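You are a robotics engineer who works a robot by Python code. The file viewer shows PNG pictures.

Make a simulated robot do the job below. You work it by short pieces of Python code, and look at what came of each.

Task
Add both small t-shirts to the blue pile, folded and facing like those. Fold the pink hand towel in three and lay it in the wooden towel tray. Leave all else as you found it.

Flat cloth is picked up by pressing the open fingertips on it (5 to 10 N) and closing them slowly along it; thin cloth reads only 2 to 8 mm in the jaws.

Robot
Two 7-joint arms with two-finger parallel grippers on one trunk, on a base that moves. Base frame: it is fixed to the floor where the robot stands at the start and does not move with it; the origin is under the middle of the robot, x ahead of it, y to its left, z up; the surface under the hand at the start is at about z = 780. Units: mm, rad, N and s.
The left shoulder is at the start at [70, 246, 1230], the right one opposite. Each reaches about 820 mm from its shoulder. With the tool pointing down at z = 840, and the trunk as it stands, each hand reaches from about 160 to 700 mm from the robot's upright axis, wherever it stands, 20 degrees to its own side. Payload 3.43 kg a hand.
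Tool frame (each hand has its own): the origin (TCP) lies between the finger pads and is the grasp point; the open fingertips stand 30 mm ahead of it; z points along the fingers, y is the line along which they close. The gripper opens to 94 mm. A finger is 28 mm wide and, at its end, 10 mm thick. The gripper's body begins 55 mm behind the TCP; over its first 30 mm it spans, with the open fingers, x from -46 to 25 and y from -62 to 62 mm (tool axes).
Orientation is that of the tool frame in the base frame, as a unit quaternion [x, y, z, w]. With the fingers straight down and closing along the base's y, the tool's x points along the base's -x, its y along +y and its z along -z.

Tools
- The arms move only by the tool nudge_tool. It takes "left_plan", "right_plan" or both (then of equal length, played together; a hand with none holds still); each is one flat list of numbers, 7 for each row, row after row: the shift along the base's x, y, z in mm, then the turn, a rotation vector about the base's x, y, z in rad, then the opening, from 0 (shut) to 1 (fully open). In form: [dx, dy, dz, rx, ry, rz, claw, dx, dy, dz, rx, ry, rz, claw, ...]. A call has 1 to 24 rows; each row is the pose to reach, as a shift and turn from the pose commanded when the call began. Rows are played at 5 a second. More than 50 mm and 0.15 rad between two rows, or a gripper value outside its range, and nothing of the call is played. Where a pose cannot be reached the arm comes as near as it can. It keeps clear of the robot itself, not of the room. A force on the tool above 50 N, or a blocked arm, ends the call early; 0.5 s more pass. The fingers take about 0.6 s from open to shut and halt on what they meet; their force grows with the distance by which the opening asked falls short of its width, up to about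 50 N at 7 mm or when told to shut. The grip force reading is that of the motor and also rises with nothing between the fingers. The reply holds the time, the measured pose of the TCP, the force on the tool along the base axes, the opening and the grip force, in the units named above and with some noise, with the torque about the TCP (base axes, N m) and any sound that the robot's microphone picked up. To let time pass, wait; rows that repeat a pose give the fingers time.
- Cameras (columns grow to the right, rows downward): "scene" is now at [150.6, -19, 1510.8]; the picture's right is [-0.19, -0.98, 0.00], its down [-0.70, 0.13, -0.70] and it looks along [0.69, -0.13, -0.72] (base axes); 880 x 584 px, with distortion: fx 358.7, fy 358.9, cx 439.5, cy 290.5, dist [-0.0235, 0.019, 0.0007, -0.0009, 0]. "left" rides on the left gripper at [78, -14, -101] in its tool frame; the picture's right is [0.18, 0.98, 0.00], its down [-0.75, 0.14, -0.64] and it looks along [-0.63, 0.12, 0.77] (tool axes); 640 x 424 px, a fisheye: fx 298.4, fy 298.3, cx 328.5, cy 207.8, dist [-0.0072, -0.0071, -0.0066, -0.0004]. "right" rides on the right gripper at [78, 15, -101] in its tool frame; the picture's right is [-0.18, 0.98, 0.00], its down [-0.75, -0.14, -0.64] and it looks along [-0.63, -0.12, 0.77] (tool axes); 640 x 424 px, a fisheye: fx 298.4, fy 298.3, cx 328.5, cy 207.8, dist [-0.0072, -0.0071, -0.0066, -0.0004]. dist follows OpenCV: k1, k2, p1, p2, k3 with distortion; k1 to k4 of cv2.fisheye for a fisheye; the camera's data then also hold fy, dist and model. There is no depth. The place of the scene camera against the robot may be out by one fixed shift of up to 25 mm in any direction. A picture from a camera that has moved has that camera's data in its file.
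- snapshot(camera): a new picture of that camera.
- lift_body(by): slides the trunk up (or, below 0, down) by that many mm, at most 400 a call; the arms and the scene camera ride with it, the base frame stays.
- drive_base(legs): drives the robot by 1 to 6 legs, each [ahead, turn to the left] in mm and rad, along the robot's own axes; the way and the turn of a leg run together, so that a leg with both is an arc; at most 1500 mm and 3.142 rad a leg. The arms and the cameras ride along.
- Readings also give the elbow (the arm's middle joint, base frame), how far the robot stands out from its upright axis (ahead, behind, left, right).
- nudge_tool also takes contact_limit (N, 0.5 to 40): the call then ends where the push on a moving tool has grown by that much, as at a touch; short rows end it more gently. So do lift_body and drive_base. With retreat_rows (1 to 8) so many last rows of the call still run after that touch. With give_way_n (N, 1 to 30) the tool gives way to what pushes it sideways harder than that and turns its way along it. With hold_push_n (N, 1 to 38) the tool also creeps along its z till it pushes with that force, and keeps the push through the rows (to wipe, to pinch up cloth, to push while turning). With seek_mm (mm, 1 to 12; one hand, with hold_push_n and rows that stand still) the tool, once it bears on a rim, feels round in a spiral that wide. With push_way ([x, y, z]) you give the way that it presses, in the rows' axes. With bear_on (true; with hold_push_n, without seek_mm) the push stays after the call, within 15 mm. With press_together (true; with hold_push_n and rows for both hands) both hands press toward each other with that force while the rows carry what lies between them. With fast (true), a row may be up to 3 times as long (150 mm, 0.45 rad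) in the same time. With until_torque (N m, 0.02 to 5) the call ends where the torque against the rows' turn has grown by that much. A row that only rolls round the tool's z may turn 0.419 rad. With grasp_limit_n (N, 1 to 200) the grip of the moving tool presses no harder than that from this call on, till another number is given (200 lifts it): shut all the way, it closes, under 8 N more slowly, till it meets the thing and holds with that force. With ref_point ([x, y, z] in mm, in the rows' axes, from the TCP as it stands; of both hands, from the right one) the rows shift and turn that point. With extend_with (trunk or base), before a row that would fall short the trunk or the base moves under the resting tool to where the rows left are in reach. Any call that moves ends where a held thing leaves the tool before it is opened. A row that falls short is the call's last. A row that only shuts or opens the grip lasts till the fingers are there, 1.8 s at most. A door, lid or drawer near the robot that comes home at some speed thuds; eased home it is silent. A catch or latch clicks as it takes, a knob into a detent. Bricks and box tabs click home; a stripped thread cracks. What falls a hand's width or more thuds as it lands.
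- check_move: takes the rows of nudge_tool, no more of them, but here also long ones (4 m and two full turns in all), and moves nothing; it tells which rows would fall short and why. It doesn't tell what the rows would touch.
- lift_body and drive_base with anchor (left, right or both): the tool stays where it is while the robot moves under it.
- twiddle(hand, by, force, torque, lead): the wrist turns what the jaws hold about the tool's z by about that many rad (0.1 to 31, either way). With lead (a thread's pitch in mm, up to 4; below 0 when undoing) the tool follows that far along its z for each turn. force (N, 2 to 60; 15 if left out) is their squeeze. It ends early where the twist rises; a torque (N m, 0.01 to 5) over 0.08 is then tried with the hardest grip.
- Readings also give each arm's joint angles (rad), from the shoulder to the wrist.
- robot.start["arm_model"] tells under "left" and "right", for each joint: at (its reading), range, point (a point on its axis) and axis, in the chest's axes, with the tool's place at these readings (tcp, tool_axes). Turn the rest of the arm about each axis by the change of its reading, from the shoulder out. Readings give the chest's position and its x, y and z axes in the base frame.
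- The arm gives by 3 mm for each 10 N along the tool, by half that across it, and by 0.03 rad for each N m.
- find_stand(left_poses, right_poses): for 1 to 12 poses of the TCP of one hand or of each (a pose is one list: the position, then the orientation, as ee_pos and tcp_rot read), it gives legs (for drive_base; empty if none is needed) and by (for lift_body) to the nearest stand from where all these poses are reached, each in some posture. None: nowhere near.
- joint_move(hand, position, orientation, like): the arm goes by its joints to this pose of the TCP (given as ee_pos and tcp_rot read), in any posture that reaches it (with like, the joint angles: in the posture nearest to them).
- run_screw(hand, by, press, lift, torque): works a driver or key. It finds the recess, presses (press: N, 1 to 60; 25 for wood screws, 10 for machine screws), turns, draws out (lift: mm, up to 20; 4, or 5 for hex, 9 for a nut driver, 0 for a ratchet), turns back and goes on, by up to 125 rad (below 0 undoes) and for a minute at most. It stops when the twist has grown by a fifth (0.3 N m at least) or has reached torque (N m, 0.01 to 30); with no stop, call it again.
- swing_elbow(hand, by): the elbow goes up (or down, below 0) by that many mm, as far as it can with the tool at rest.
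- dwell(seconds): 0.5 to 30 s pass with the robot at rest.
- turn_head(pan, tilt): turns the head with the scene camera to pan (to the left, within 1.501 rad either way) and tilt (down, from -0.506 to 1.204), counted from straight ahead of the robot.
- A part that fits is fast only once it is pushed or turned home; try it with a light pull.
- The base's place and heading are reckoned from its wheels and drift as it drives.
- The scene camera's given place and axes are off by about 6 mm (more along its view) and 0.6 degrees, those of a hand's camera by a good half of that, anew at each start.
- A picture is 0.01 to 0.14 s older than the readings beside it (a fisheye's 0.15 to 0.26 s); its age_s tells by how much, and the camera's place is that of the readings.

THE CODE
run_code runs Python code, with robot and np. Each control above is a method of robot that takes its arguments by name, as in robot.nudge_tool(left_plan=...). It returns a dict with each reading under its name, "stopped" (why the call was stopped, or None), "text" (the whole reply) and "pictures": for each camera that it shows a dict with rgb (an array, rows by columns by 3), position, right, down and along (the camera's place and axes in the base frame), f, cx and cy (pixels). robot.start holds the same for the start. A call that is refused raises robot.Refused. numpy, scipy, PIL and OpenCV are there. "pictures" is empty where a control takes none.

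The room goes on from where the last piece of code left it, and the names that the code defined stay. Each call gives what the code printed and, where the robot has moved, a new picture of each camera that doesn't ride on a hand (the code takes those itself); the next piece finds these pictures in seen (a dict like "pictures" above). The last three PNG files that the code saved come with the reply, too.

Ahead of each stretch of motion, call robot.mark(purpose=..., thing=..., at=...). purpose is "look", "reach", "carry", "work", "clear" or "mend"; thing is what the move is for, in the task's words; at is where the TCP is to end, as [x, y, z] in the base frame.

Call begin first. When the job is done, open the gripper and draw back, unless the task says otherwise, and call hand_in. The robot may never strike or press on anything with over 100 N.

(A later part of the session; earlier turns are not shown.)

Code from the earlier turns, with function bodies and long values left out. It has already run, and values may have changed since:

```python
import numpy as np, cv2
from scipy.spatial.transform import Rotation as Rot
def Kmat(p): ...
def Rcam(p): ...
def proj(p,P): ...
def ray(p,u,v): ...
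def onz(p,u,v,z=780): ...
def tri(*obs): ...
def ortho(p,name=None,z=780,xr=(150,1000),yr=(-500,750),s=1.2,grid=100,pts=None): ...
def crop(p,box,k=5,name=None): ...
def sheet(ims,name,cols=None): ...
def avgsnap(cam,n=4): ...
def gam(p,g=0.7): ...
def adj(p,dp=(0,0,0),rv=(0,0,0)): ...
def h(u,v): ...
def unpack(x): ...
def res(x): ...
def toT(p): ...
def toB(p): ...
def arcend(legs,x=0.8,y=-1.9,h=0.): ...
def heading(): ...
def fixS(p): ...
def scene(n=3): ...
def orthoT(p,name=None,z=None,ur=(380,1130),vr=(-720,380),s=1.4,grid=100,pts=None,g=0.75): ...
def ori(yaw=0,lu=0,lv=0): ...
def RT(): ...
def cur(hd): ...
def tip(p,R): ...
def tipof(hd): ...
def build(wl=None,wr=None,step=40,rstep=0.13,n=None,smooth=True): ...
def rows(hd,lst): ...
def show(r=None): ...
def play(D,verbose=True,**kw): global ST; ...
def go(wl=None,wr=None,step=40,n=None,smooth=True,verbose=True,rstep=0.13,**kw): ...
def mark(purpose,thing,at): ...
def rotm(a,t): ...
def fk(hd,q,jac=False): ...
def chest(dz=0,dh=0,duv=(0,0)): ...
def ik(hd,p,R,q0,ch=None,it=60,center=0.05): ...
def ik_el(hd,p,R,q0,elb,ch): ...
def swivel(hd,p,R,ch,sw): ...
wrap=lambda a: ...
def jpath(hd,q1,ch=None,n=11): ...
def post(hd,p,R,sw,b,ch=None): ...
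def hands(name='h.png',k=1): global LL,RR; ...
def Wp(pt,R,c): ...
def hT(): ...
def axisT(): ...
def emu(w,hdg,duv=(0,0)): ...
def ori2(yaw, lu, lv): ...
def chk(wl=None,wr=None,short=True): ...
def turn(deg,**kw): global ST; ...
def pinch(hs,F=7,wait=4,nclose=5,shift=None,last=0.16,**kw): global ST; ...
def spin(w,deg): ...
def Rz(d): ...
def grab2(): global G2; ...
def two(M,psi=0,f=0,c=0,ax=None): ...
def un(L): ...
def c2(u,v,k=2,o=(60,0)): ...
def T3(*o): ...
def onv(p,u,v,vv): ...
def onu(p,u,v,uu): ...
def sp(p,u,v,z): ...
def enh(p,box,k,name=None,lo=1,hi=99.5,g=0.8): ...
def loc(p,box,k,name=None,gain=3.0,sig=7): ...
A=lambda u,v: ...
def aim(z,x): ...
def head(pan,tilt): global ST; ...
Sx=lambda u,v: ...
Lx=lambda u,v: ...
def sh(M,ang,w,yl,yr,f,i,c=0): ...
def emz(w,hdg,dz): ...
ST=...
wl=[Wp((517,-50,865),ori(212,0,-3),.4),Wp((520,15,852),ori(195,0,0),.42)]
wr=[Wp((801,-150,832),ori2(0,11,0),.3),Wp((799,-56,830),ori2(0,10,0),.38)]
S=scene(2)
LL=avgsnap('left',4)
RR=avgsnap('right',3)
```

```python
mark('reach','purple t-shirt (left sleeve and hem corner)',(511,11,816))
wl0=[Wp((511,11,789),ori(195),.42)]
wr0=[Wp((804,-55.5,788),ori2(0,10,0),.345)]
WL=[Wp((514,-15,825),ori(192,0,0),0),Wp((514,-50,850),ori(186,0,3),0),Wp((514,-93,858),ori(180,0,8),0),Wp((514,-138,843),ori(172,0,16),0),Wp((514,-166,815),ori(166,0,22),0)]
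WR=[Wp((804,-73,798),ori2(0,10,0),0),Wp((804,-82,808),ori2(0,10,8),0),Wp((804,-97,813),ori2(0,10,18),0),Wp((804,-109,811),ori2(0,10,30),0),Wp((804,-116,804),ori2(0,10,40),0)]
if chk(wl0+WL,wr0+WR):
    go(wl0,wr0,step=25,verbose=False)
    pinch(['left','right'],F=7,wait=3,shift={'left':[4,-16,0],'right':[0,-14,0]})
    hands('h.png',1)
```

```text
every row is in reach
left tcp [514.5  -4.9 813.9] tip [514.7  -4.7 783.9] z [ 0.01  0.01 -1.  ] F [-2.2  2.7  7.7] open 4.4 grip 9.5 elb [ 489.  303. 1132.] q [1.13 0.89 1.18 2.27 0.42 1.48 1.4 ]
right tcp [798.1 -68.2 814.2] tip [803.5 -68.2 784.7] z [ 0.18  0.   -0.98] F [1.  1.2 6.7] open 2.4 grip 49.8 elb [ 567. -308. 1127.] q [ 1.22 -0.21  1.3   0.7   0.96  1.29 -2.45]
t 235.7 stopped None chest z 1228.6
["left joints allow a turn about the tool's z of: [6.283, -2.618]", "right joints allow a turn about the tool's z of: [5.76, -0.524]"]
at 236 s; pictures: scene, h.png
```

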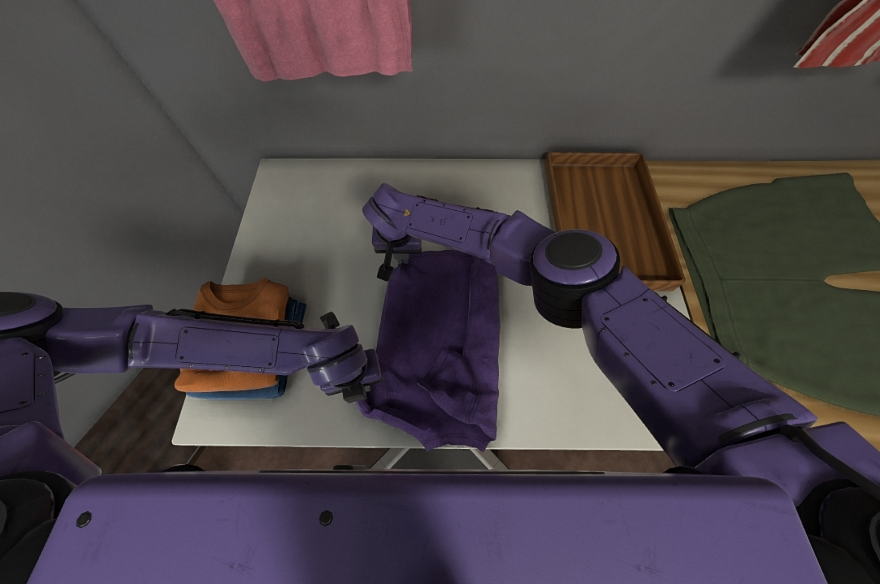

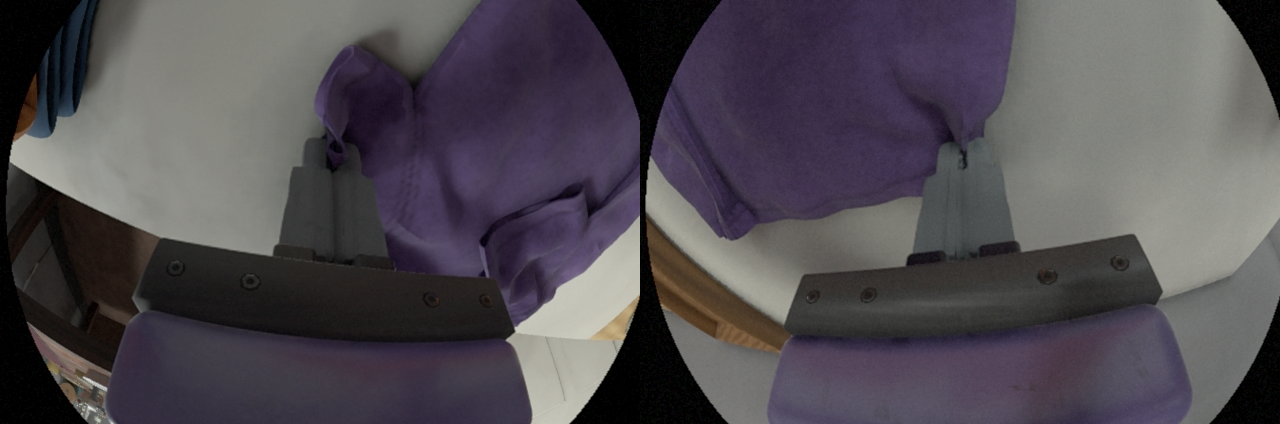

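```python
mark('work','purple t-shirt: fold left side in',(514,-177,843))
go(WL,WR,step=28)
S=scene(2);orthoT(S,'o.png',z=788,ur=(380,900),vr=(-450,100),s=2,grid=50);hands('h.png',1)
```

```text
left tcp [ 514.1 -177.5  841.8] tip [ 513.8 -166.2  814. ] z [-0.01  0.38 -0.93] F [ 0.8  2.5 -0.4] open 4.0 grip 8.2 elb [ 585.   55. 1143.] q [ 1.31 -0.04  1.14  1.72  0.73  1.93  1.  ]
right tcp [ 799.3 -136.   823.9] tip [ 804.4 -117.1  801.2] z [ 0.17  0.63 -0.76] F [ 0.6 -1.8 -1.8] open 2.2 grip 50.1 elb [ 544. -481. 1078.] q [ 0.99  0.39  1.68  1.23  1.36  0.78 -2.69]
t 238.2 stopped None chest z 1228.6
["left joints allow a turn about the tool's z of: [4.189, -2.967]", "right joints allow a turn about the tool's z of: [5.934, -0.349]"]
at 239 s; pictures: scene, o.png, h.png
```

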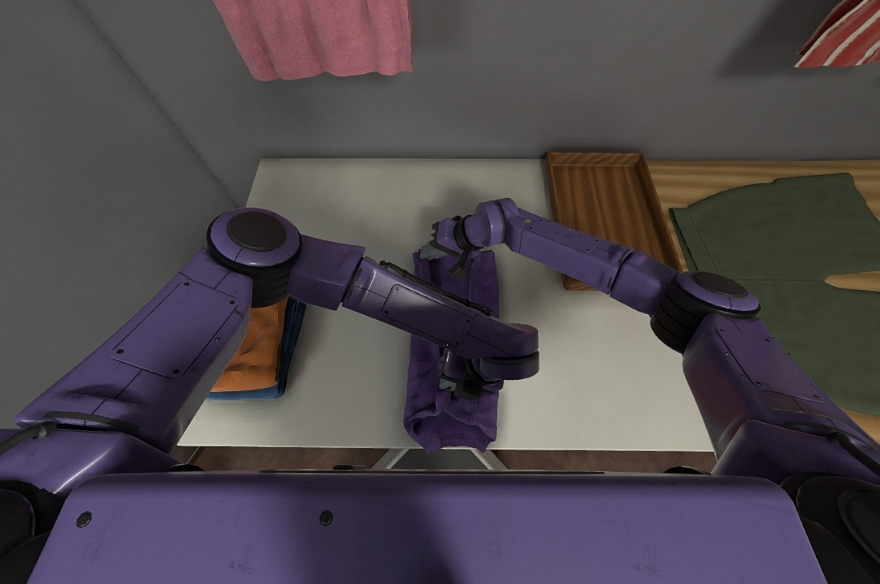

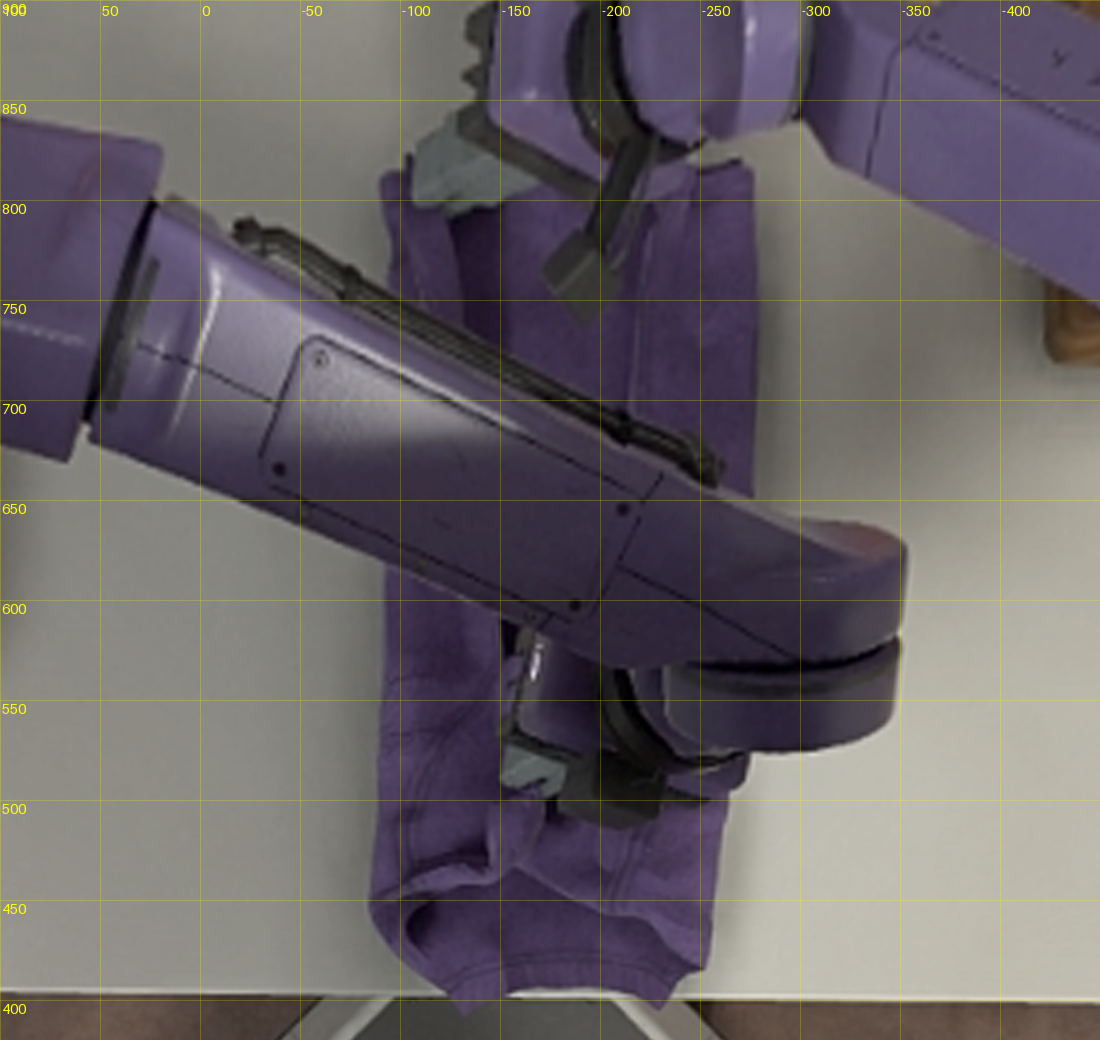

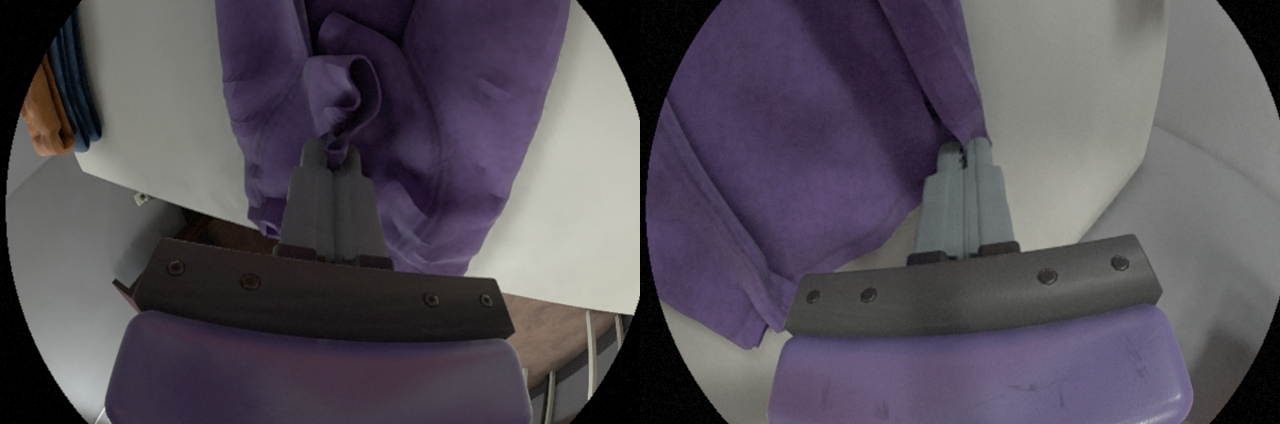

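```python
print([np.round(G2[k],1) for k in('M','dl','dr')],[np.round(G2[k].apply([[1,0,0],[0,0,1]]),2) for k in('Rl','Rr')])
def hf(u,z,f,yl,yr,il,ir,vc=-186,w=120,c=0):
    Q=Rot.from_rotvec(np.radians([0,-f,0]))
    return Wp((u,vc+w/2,z),Q*Rot.from_rotvec(np.radians([-il,0,0]))*ori(yl),c),Wp((u,vc-w/2,z),Q*Rot.from_rotvec(np.radians([ir,0,0]))*ori(yr),c)
for yl,yr,il,ir in((270,-90,5,12),(270,-270,4,4)):
  for fe in (15,30,40):
    pre=[(Wp((560,-150,880),ori(200),.3),Wp((800,-200,860),ori(yr/3),.3)),(Wp((650,-100,880),ori(240),.3),Wp((800,-260,860),ori(2*yr/3),.3))]
    L=pre+[hf(u,z,f,yl,yr,il,ir) for u,z,f in((800,840,0),(800,785,0),(735,890,5),(610,945,fe/2),(490,900,fe*.8),(445,825,fe))]
    print(yl,yr,fe,end=' ');chk(*un(L))
```

```text
[array([ 725.6, -127. ,  789.2]), array([59.6, -5.2, -0.8]), array([-59.6,   5.2,   0.8])] [array([[ 1.  , -0.01,  0.05],
       [ 0.05,  0.11, -0.99]]), array([[-0.96,  0.04, -0.26],
       [ 0.26,  0.1 , -0.96]])]
270 -90 15 left: row 8 (row 8: the arm would meet the robot's body; short by 54.0 mm and 0.035 | right: row 7, 8 (row 7: joint 4 at its end ; short by 71.0 mm and 0.052
270 -90 30 left: row 7, 8 (row 7: the arm would meet the robot's body; short by 19.0 mm and 0.017 | right: row 7, 8 (row 7: joint 4 at its end ; short by 105.0 mm and 0.122
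270 -90 40 left: row 7, 8 (row 7: the arm would meet the robot's body; short by 41.0 mm and 0.07 | right: row 7, 8 (row 7: joint 4 at its end ; short by 123.0 mm and 0.209
270 -270 15 left: row 8 (row 8: the arm would meet the robot's body; short by 54.0 mm and 0.035 | right: row 3, 4, 5, 6, 7, 8 (row 3: joint 7 at its end ; short by 6.0 mm and 1.274
270 -270 30 left: row 7, 8 (row 7: the arm would meet the robot's body; short by 19.0 mm and 0.017 | right: row 3, 4, 5, 6, 7, 8 (row 3: joint 7 at its end ; short by 6.0 mm and 1.274
270 -270 40 left: row 7, 8 (row 7: the arm would meet the robot's body; short by 41.0 mm and 0.07 | right: row 3, 4, 5, 6, 7, 8 (row 3: joint 7 at its end ; short by 6.0 mm and 1.274
at 239 s; pictures: scene
```

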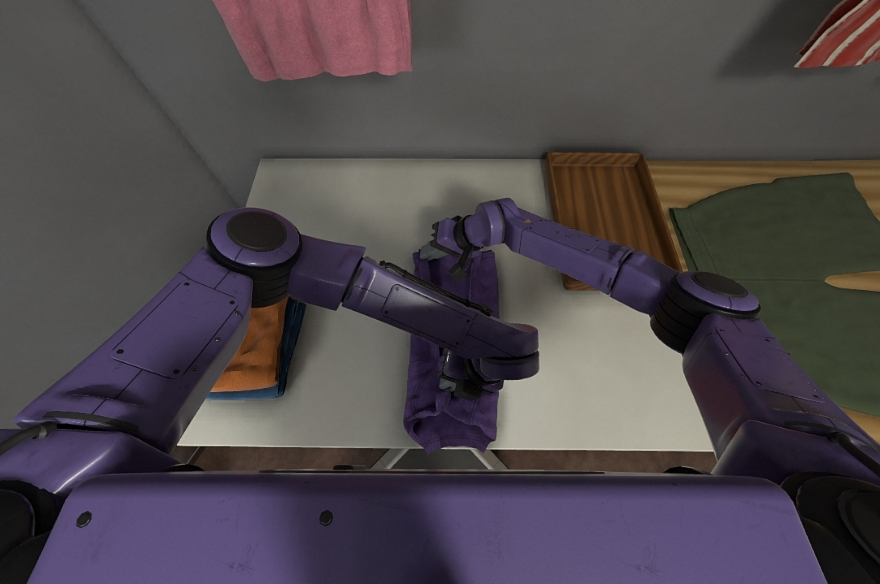

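```python
print([l for l in ST['text'].split('\n') if 'stands out' in l or 'trunk' in l or 'robot x' in l])
def eb(w,d,dz=0): return (np.asarray(w[0])+[d,0,-dz],w[1],w[2])
yl,yr,il,ir=270,-90,5,12
for d,dz in((60,0),(90,0),(90,-60),(120,-60),(150,0)):
  for fe in (25,38):
    pre=[(Wp((560,-150,880),ori(200),.3),Wp((800,-200,860),ori(yr/3),.3)),(Wp((650,-100,880),ori(240),.3),Wp((800,-260,860),ori(2*yr/3),.3))]
    L=pre+[tuple(eb(w,d,dz) for w in hf(u,z,f,yl,yr,il,ir)) for u,z,f in((795,830,3),(795,785,3),(735,890,5),(612,930,fe/2),(510,890,fe*.8),(462,825,fe),(415,812,5))]
    print(d,dz,fe,end=' ');chk(*un(L))
```

```text
['trunk travel left (down, up): [-809.0, 31.0]', 'robot x, y, heading: [271.9, -78.1, 0.276]', 'stands out: [600.0, 270.0, 310.0, 400.0]']
60 0 25 every row is in reach
60 0 38 right: row 7, 8 (row 7: joint 4 at its end ; short by 25.0 mm and 0.035
90 0 25 left: row 4 (row 4: the arm is stretched; short by 33.0 mm and 0.0
90 0 38 left: row 4 (row 4: the arm is stretched; short by 33.0 mm and 0.0
90 -60 25 right: row 8, 9 (row 8: joint 4 at its end ; short by 81.0 mm and 0.087
90 -60 38 right: row 7, 8, 9 (row 7: joint 4 at its end ; short by 29.0 mm and 0.052
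120 -60 25 left: row 3, 4 (row 3: the arm is stretched; short by 13.0 mm and 0.017
120 -60 38 left: row 3, 4 (row 3: the arm is stretched; short by 13.0 mm and 0.017 | right: row 8, 9 (row 8: joint 4 at its end ; short by 79.0 mm and 0.122
150 0 25 left: row 3, 4, 5 (row 3: the arm is stretched; short by 58.0 mm and 0.105 | right: row 3, 4, 5 (row 3: the arm is stretched; short by 37.0 mm and 0.157
150 0 38 left: row 3, 4, 5 (row 3: the arm is stretched; short by 58.0 mm and 0.105 | right: row 3, 4, 5 (row 3: the arm is stretched; short by 37.0 mm and 0.157
at 239 s; pictures: scene
```

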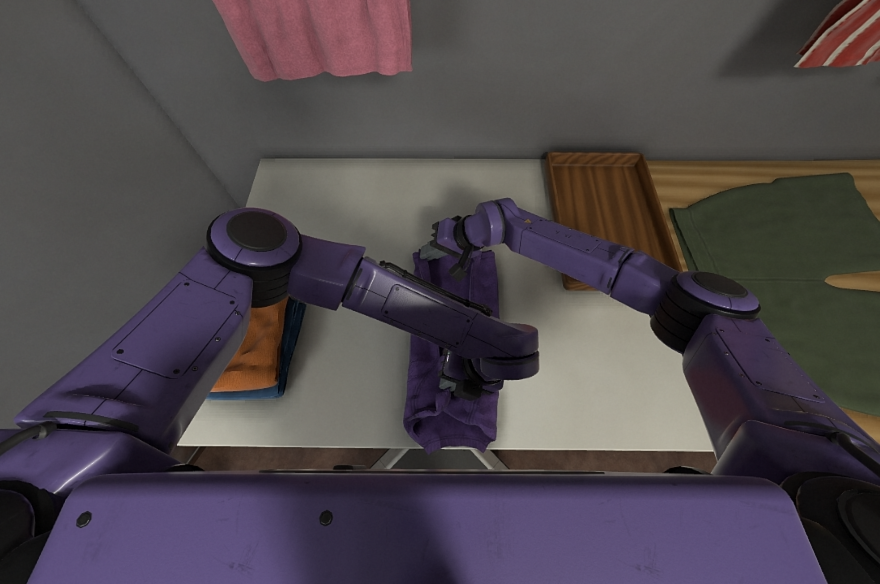

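```python
mark('clear','purple t-shirt',(512,-215,840))
wl=[Wp((514,-171,811),ori(166,0,22),0),Wp((514,-173,810),ori(166,0,22),.25),Wp((513,-195,807),ori(168,0,14),.25),Wp((512,-225,806),ori(172,0,5),.25)]
wr=[Wp((804,-125,802),ori2(0,10,40),0),Wp((804,-127,800.5),ori2(0,10,38),.22),Wp((804,-148,795.5),ori2(0,10,24),.22),Wp((804,-178,793),ori2(0,10,6),.22)]
hl,hr=hf(792,840,3,270,-90,5,12,c=.44)
wl2=[Wp((525,-215,850),ori(185,0,2),.3),Wp((620,-130,875),ori(228,0,-3),.4),hl]
wr2=[Wp((803,-195,830),ori2(-12,8,5),.3),Wp((797,-245,850),ori2(-55,5,10),.4),hr]
if chk(wl+wl2,wr+wr2):
    go(wl,wr,n=[2,2,3,3],verbose=False)
    mark('reach','purple t-shirt (hem)',(792,-186,870))
    go(wl2,wr2,step=38)
    S=scene(2);orthoT(S,'o.png',z=790,ur=(380,900),vr=(-450,100),s=2,grid=50);hands('h.png',1)
```

```text
every row is in reach
left tcp [ 790.  -123.1  869.7] tip [ 791.5 -125.8  839.9] z [ 0.05 -0.09 -0.99] F [-0.3  1.2 -0.5] open 40.6 grip 0.0 elb [ 565.  148. 1099.] q [1.08 0.28 1.79 1.26 0.61 1.66 2.01]
right tcp [ 790.2 -251.9  869.1] tip [ 791.7 -245.8  839.8] z [ 0.05  0.2  -0.98] F [ 0.4 -0.7 -0.4] open 40.4 grip 0.0 elb [ 552. -524. 1129.] q [ 1.17  0.55  1.63  1.41  0.96  1.4  -1.12]
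t 245.0 stopped None chest z 1229.0
["left joints allow a turn about the tool's z of: [5.236, -1.571]", "right joints allow a turn about the tool's z of: [4.712, -1.92]"]
at 245 s; pictures: scene, o.png, h.png
```

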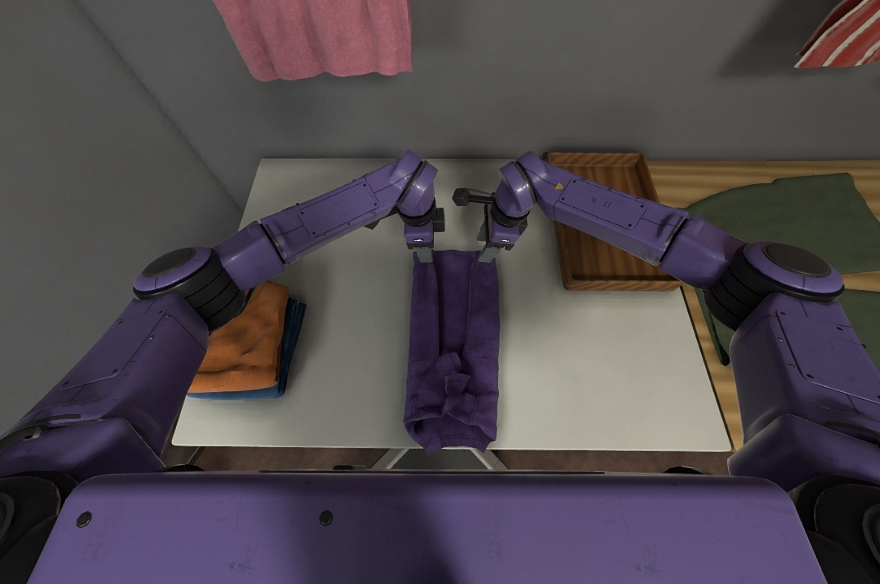

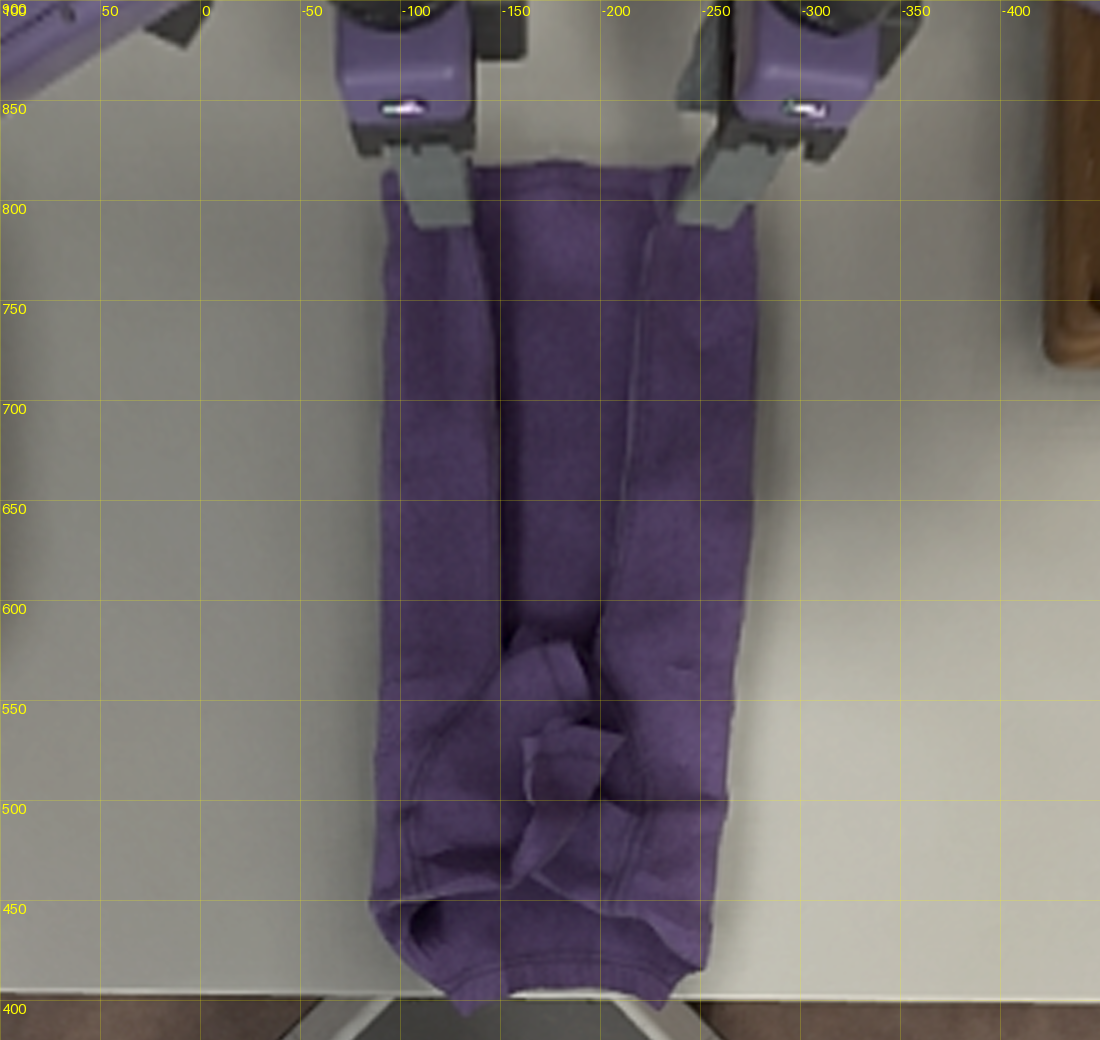

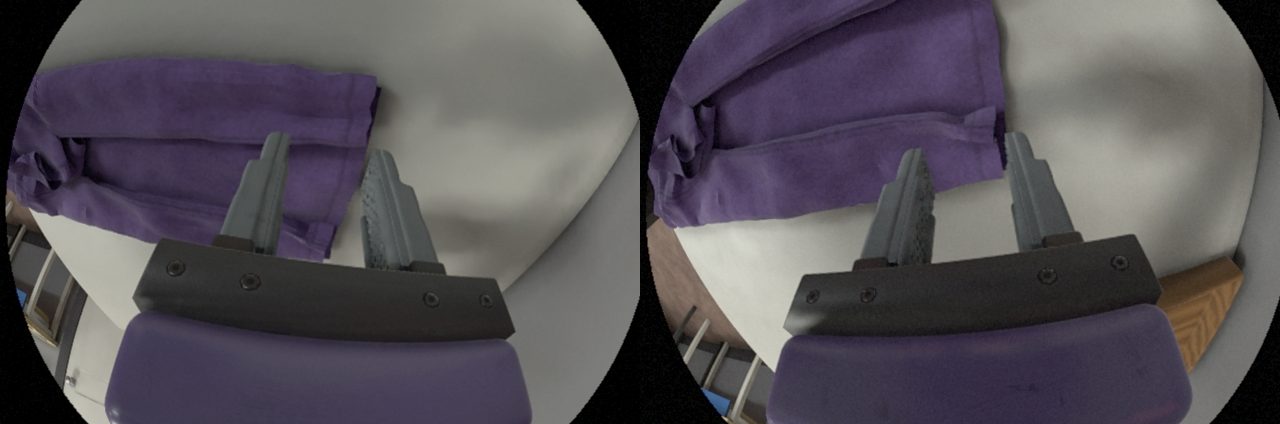

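```python
LL=avgsnap('left',3);RR=avgsnap('right',3)
a=orthoT(LL,None,z=786,ur=(740,860),vr=(-200,-70),s=4,grid=20,g=0.6)
b=orthoT(RR,None,z=786,ur=(740,860),vr=(-310,-180),s=4,grid=20,g=0.6)
sheet([a,b],'o.png')
sheet([crop(gam(LL,0.6),(280,50,420,270),4),crop(gam(RR,0.6),(280,0,420,220),4)],'h.png')
```

```text
at 245 s; pictures: o.png, h.png
```

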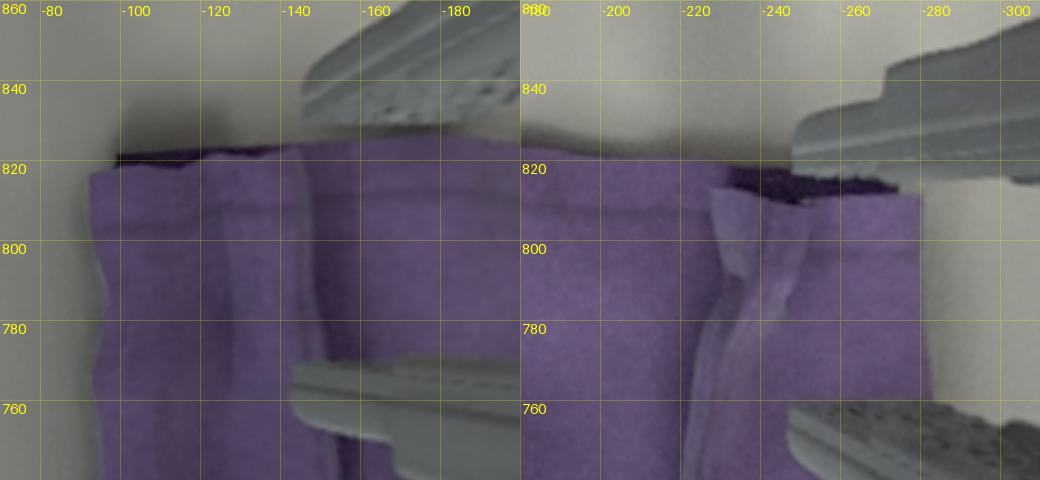

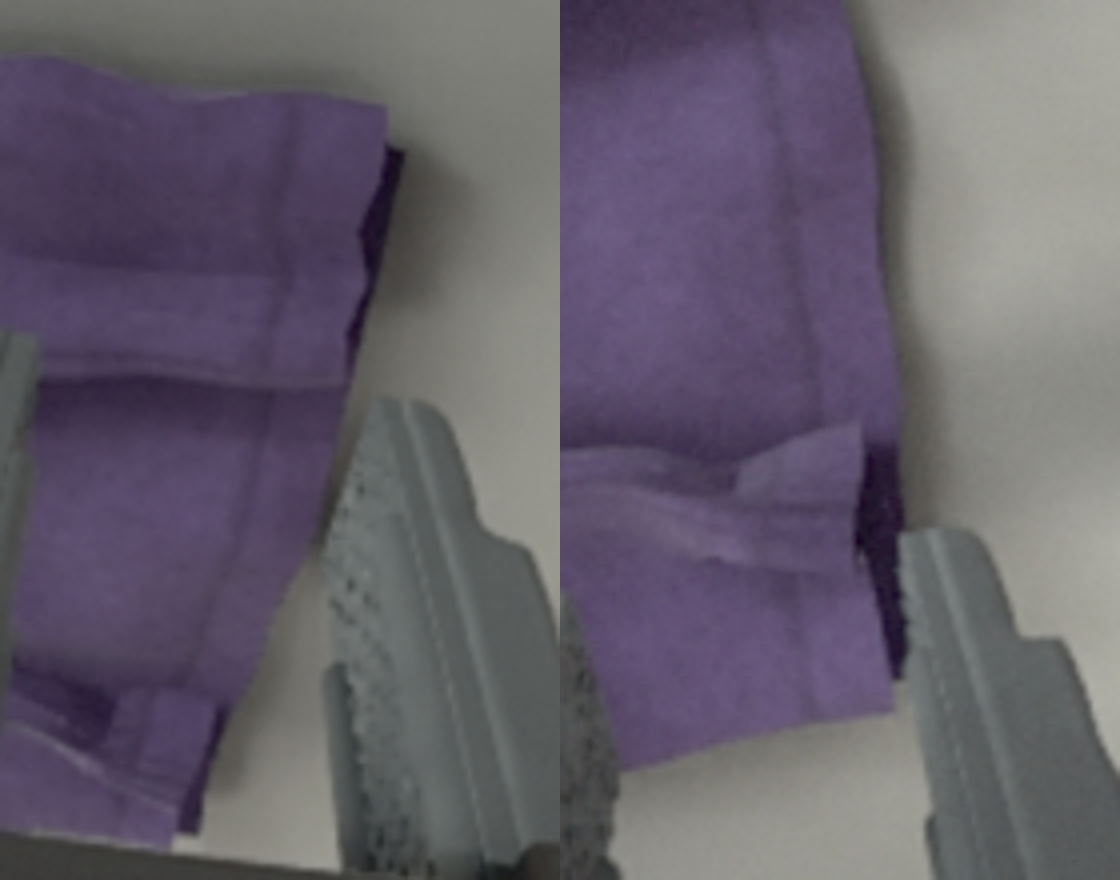

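```python
def hf2(u,z,f,vc=-185,w=130,du=3.5,c=0,il=5,ir=12):
    a,b=hf(u,z,f,270,-90,il,ir,vc=vc,w=w,c=c)
    return (a[0]+[du,0,0],a[1],a[2]),(b[0]-[du,0,0],b[1],b[2])
L0=[hf2(792.5,792,2,c=.44)]
if chk(*un(L0+[hf2(792.5,783,2,c=.44),hf2(750,860,5),hf2(667,921,12)])):
    mark('reach','purple t-shirt (hem)',(792,-185,816))
    go(*un(L0),step=25,verbose=False)
    pinch(['left','right'],F=7,wait=4,last=0.2,shift={'left':[-16,0,0],'right':[-16,0,0]})
    hands('h.png',1)
```

```text
every row is in reach
left tcp [ 778.9 -118.1  816.1] tip [ 780.1 -120.7  786.2] z [ 0.04 -0.09 -1.  ] F [1.1 0.5 7.1] open 4.2 grip 41.6 elb [ 553.  143. 1076.] q [0.99 0.26 1.78 1.19 0.6  1.56 2.02]
right tcp [ 772.3 -255.7  816.8] tip [ 773.5 -249.4  787.5] z [ 0.04  0.21 -0.98] F [ 1.9 -0.   7. ] open 5.6 grip 36.1 elb [ 543. -523. 1107.] q [ 1.09  0.55  1.61  1.38  0.96  1.29 -1.1 ]
t 248.8 stopped None chest z 1229.1
["left joints allow a turn about the tool's z of: [5.236, -1.396]", "right joints allow a turn about the tool's z of: [4.538, -1.92]"]
at 249 s; pictures: scene, h.png
```

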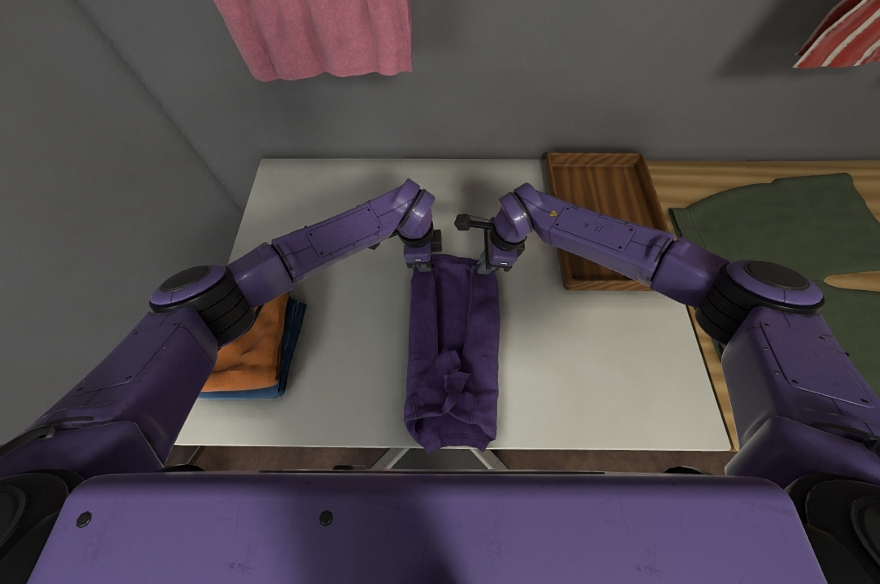

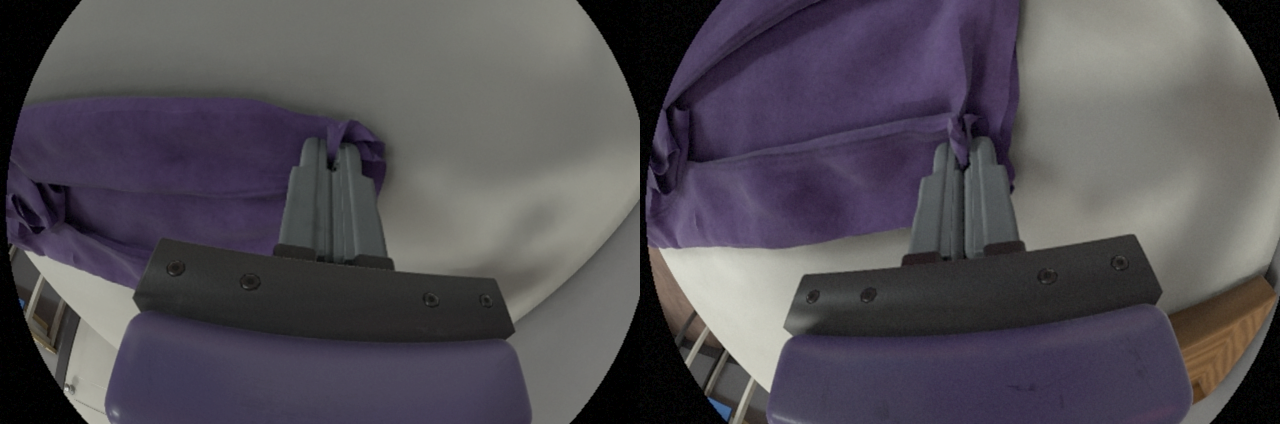

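```python
mark('work','purple t-shirt: fold in half',(445,-174,845))
go(*un([hf2(772,818,3,vc=-185),hf2(751,862,6,vc=-184)]),step=28)
S=scene(2);crop(gam(S,0.7),(360,180,560,470),4,'s.png');hands('h.png',1)
```

```text
left tcp [ 751.4 -116.2  888.5] tip [ 754.4 -118.7  858.7] z [ 0.1  -0.08 -0.99] F [ 0.7  0.6 -0.6] open 4.0 grip 39.9 elb [ 556.  185. 1102.] q [1.07 0.41 1.76 1.54 0.55 1.7  2.15]
right tcp [ 743.5 -256.   887.7] tip [ 746.5 -249.7  858.5] z [ 0.1   0.21 -0.97] F [ 0.8 -0.8 -1.1] open 5.6 grip 34.9 elb [ 532. -563. 1141.] q [ 1.19  0.7   1.6   1.71  0.89  1.37 -0.95]
t 250.2 stopped None chest z 1229.0
["left joints allow a turn about the tool's z of: [5.411, -1.571]", "right joints allow a turn about the tool's z of: [4.538, -2.094]"]
at 251 s; pictures: scene, s.png, h.png
```

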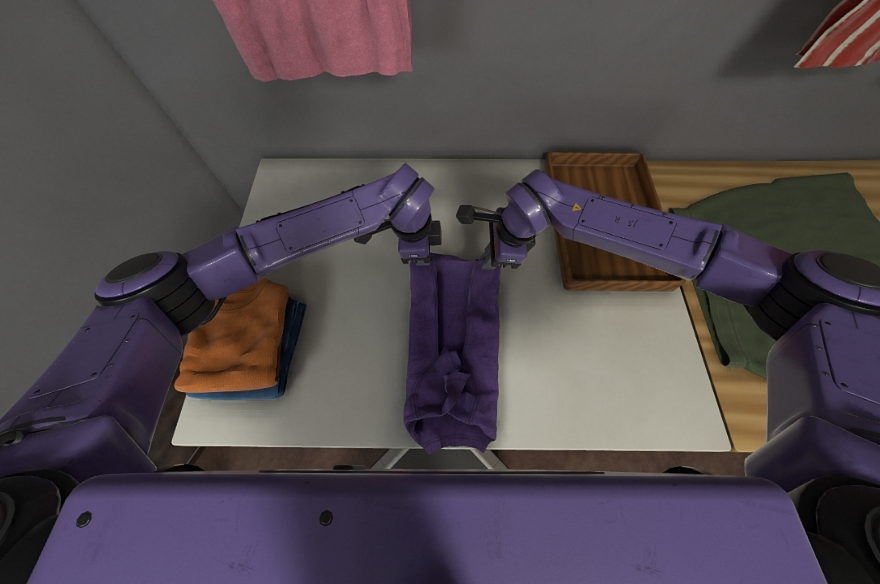

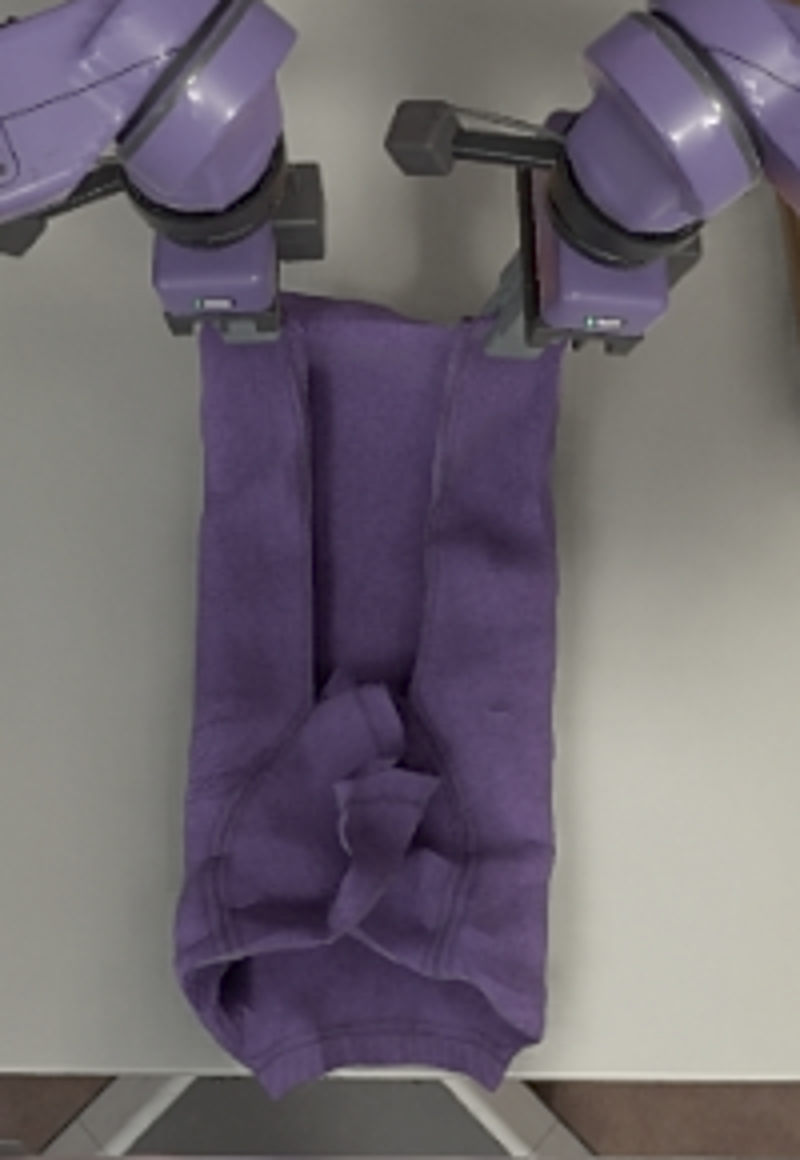

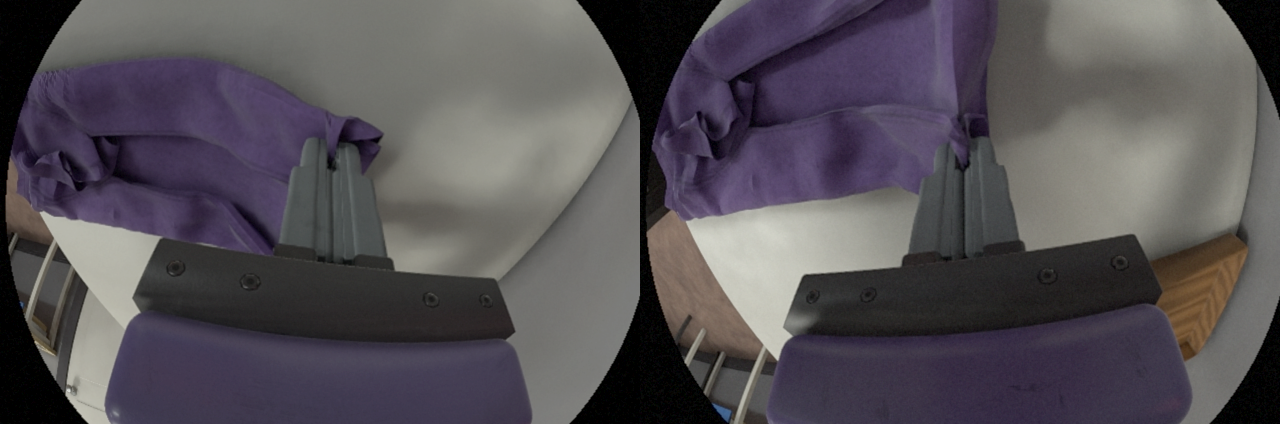

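```python
A=[hf2(712,900,10,vc=-183),hf2(667,922,16,vc=-181)]
B=[hf2(520,897,28,vc=-177),hf2(485,862,34,vc=-175),hf2(466,826,38,vc=-174)]
ok=chk(*un(A+[tuple(eb(w,110) for w in b) for b in B]))
if ok:
    go(*un(A),step=30,verbose=False)
    ST=robot.drive_base(legs=[[-110,0]]);print(axisT().round(),hT(),ST['stopped'],tipof('left').round(),tipof('right').round())
    if not ST['stopped'] and chk(*un(B)):
        go(*un(B),step=28)
    S=scene(2);orthoT(S,'o.png',z=795,ur=(350,750),vr=(-400,50),s=2.4,grid=50);hands('h.png',1)
```

```text
every row is in reach
[ 131. -152.    0.] -0.4274900716000751 None [ 560. -117.  921.] [ 553. -247.  922.]
every row is in reach
left tcp [ 449.7 -106.   850. ] tip [ 468.  -108.6  826.4] z [ 0.61 -0.08 -0.79] F [-0.5  1.5  0. ] open 4.0 grip 39.7 elb [ 388.  236. 1060.] q [ 0.87  0.61  1.27  2.25 -0.57  1.86  2.8 ]
right tcp [ 443.  -244.6  850. ] tip [ 461.1 -238.5  826.8] z [ 0.6   0.2  -0.77] F [0.8 0.7 0.4] open 5.2 grip 34.3 elb [ 353. -604. 1095.] q [ 0.91  0.88  1.19  2.38 -0.54  1.51 -0.19]
t 256.6 stopped None chest z 1229.8
["left joints allow a turn about the tool's z of: [4.189, -1.222]", "right joints allow a turn about the tool's z of: [4.189, -4.189]"]
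at 257 s; pictures: scene, o.png, h.png
```

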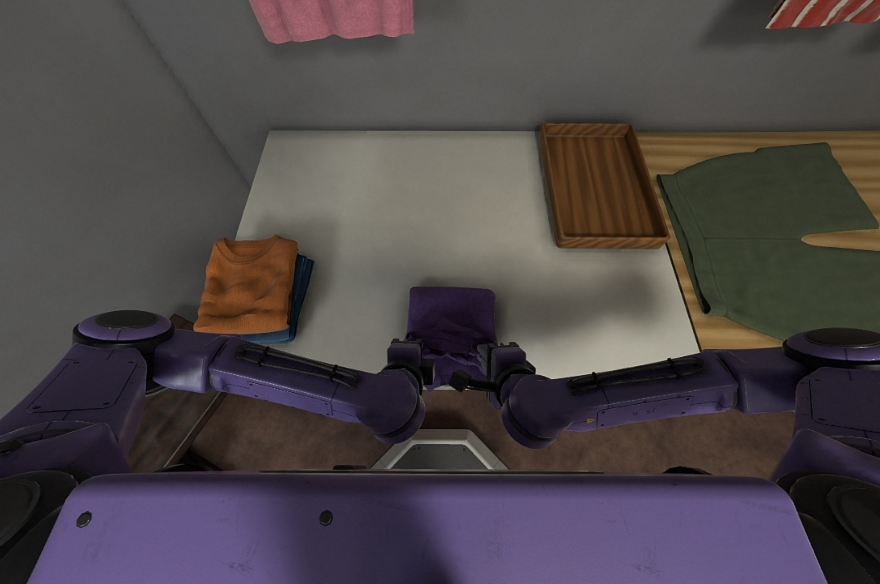

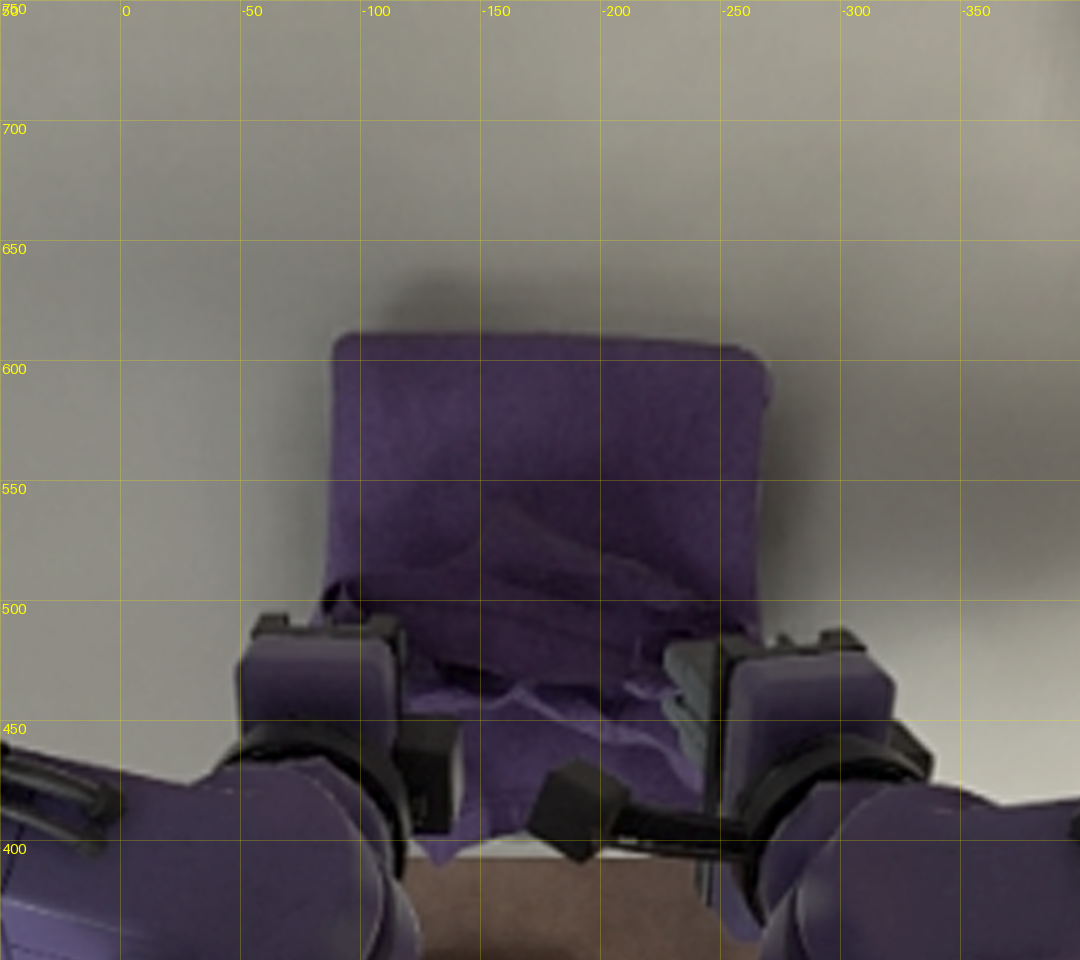

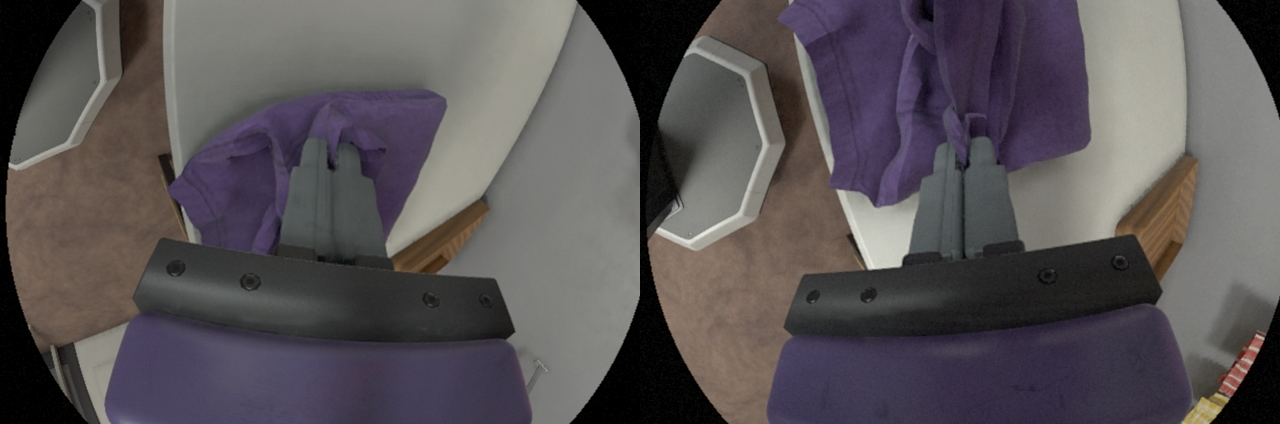

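```python
S=scene(5);LL=avgsnap('left',4);RR=avgsnap('right',4)
loc(S,(395,275,510,395),9,'s.png')
crop(gam(RR,0.55),(130,0,470,230),4,'h.png');crop(gam(LL,0.55),(160,70,470,270),4,'h2.png')
```

```text
at 257 s; pictures: s.png, h.png, h2.png
```

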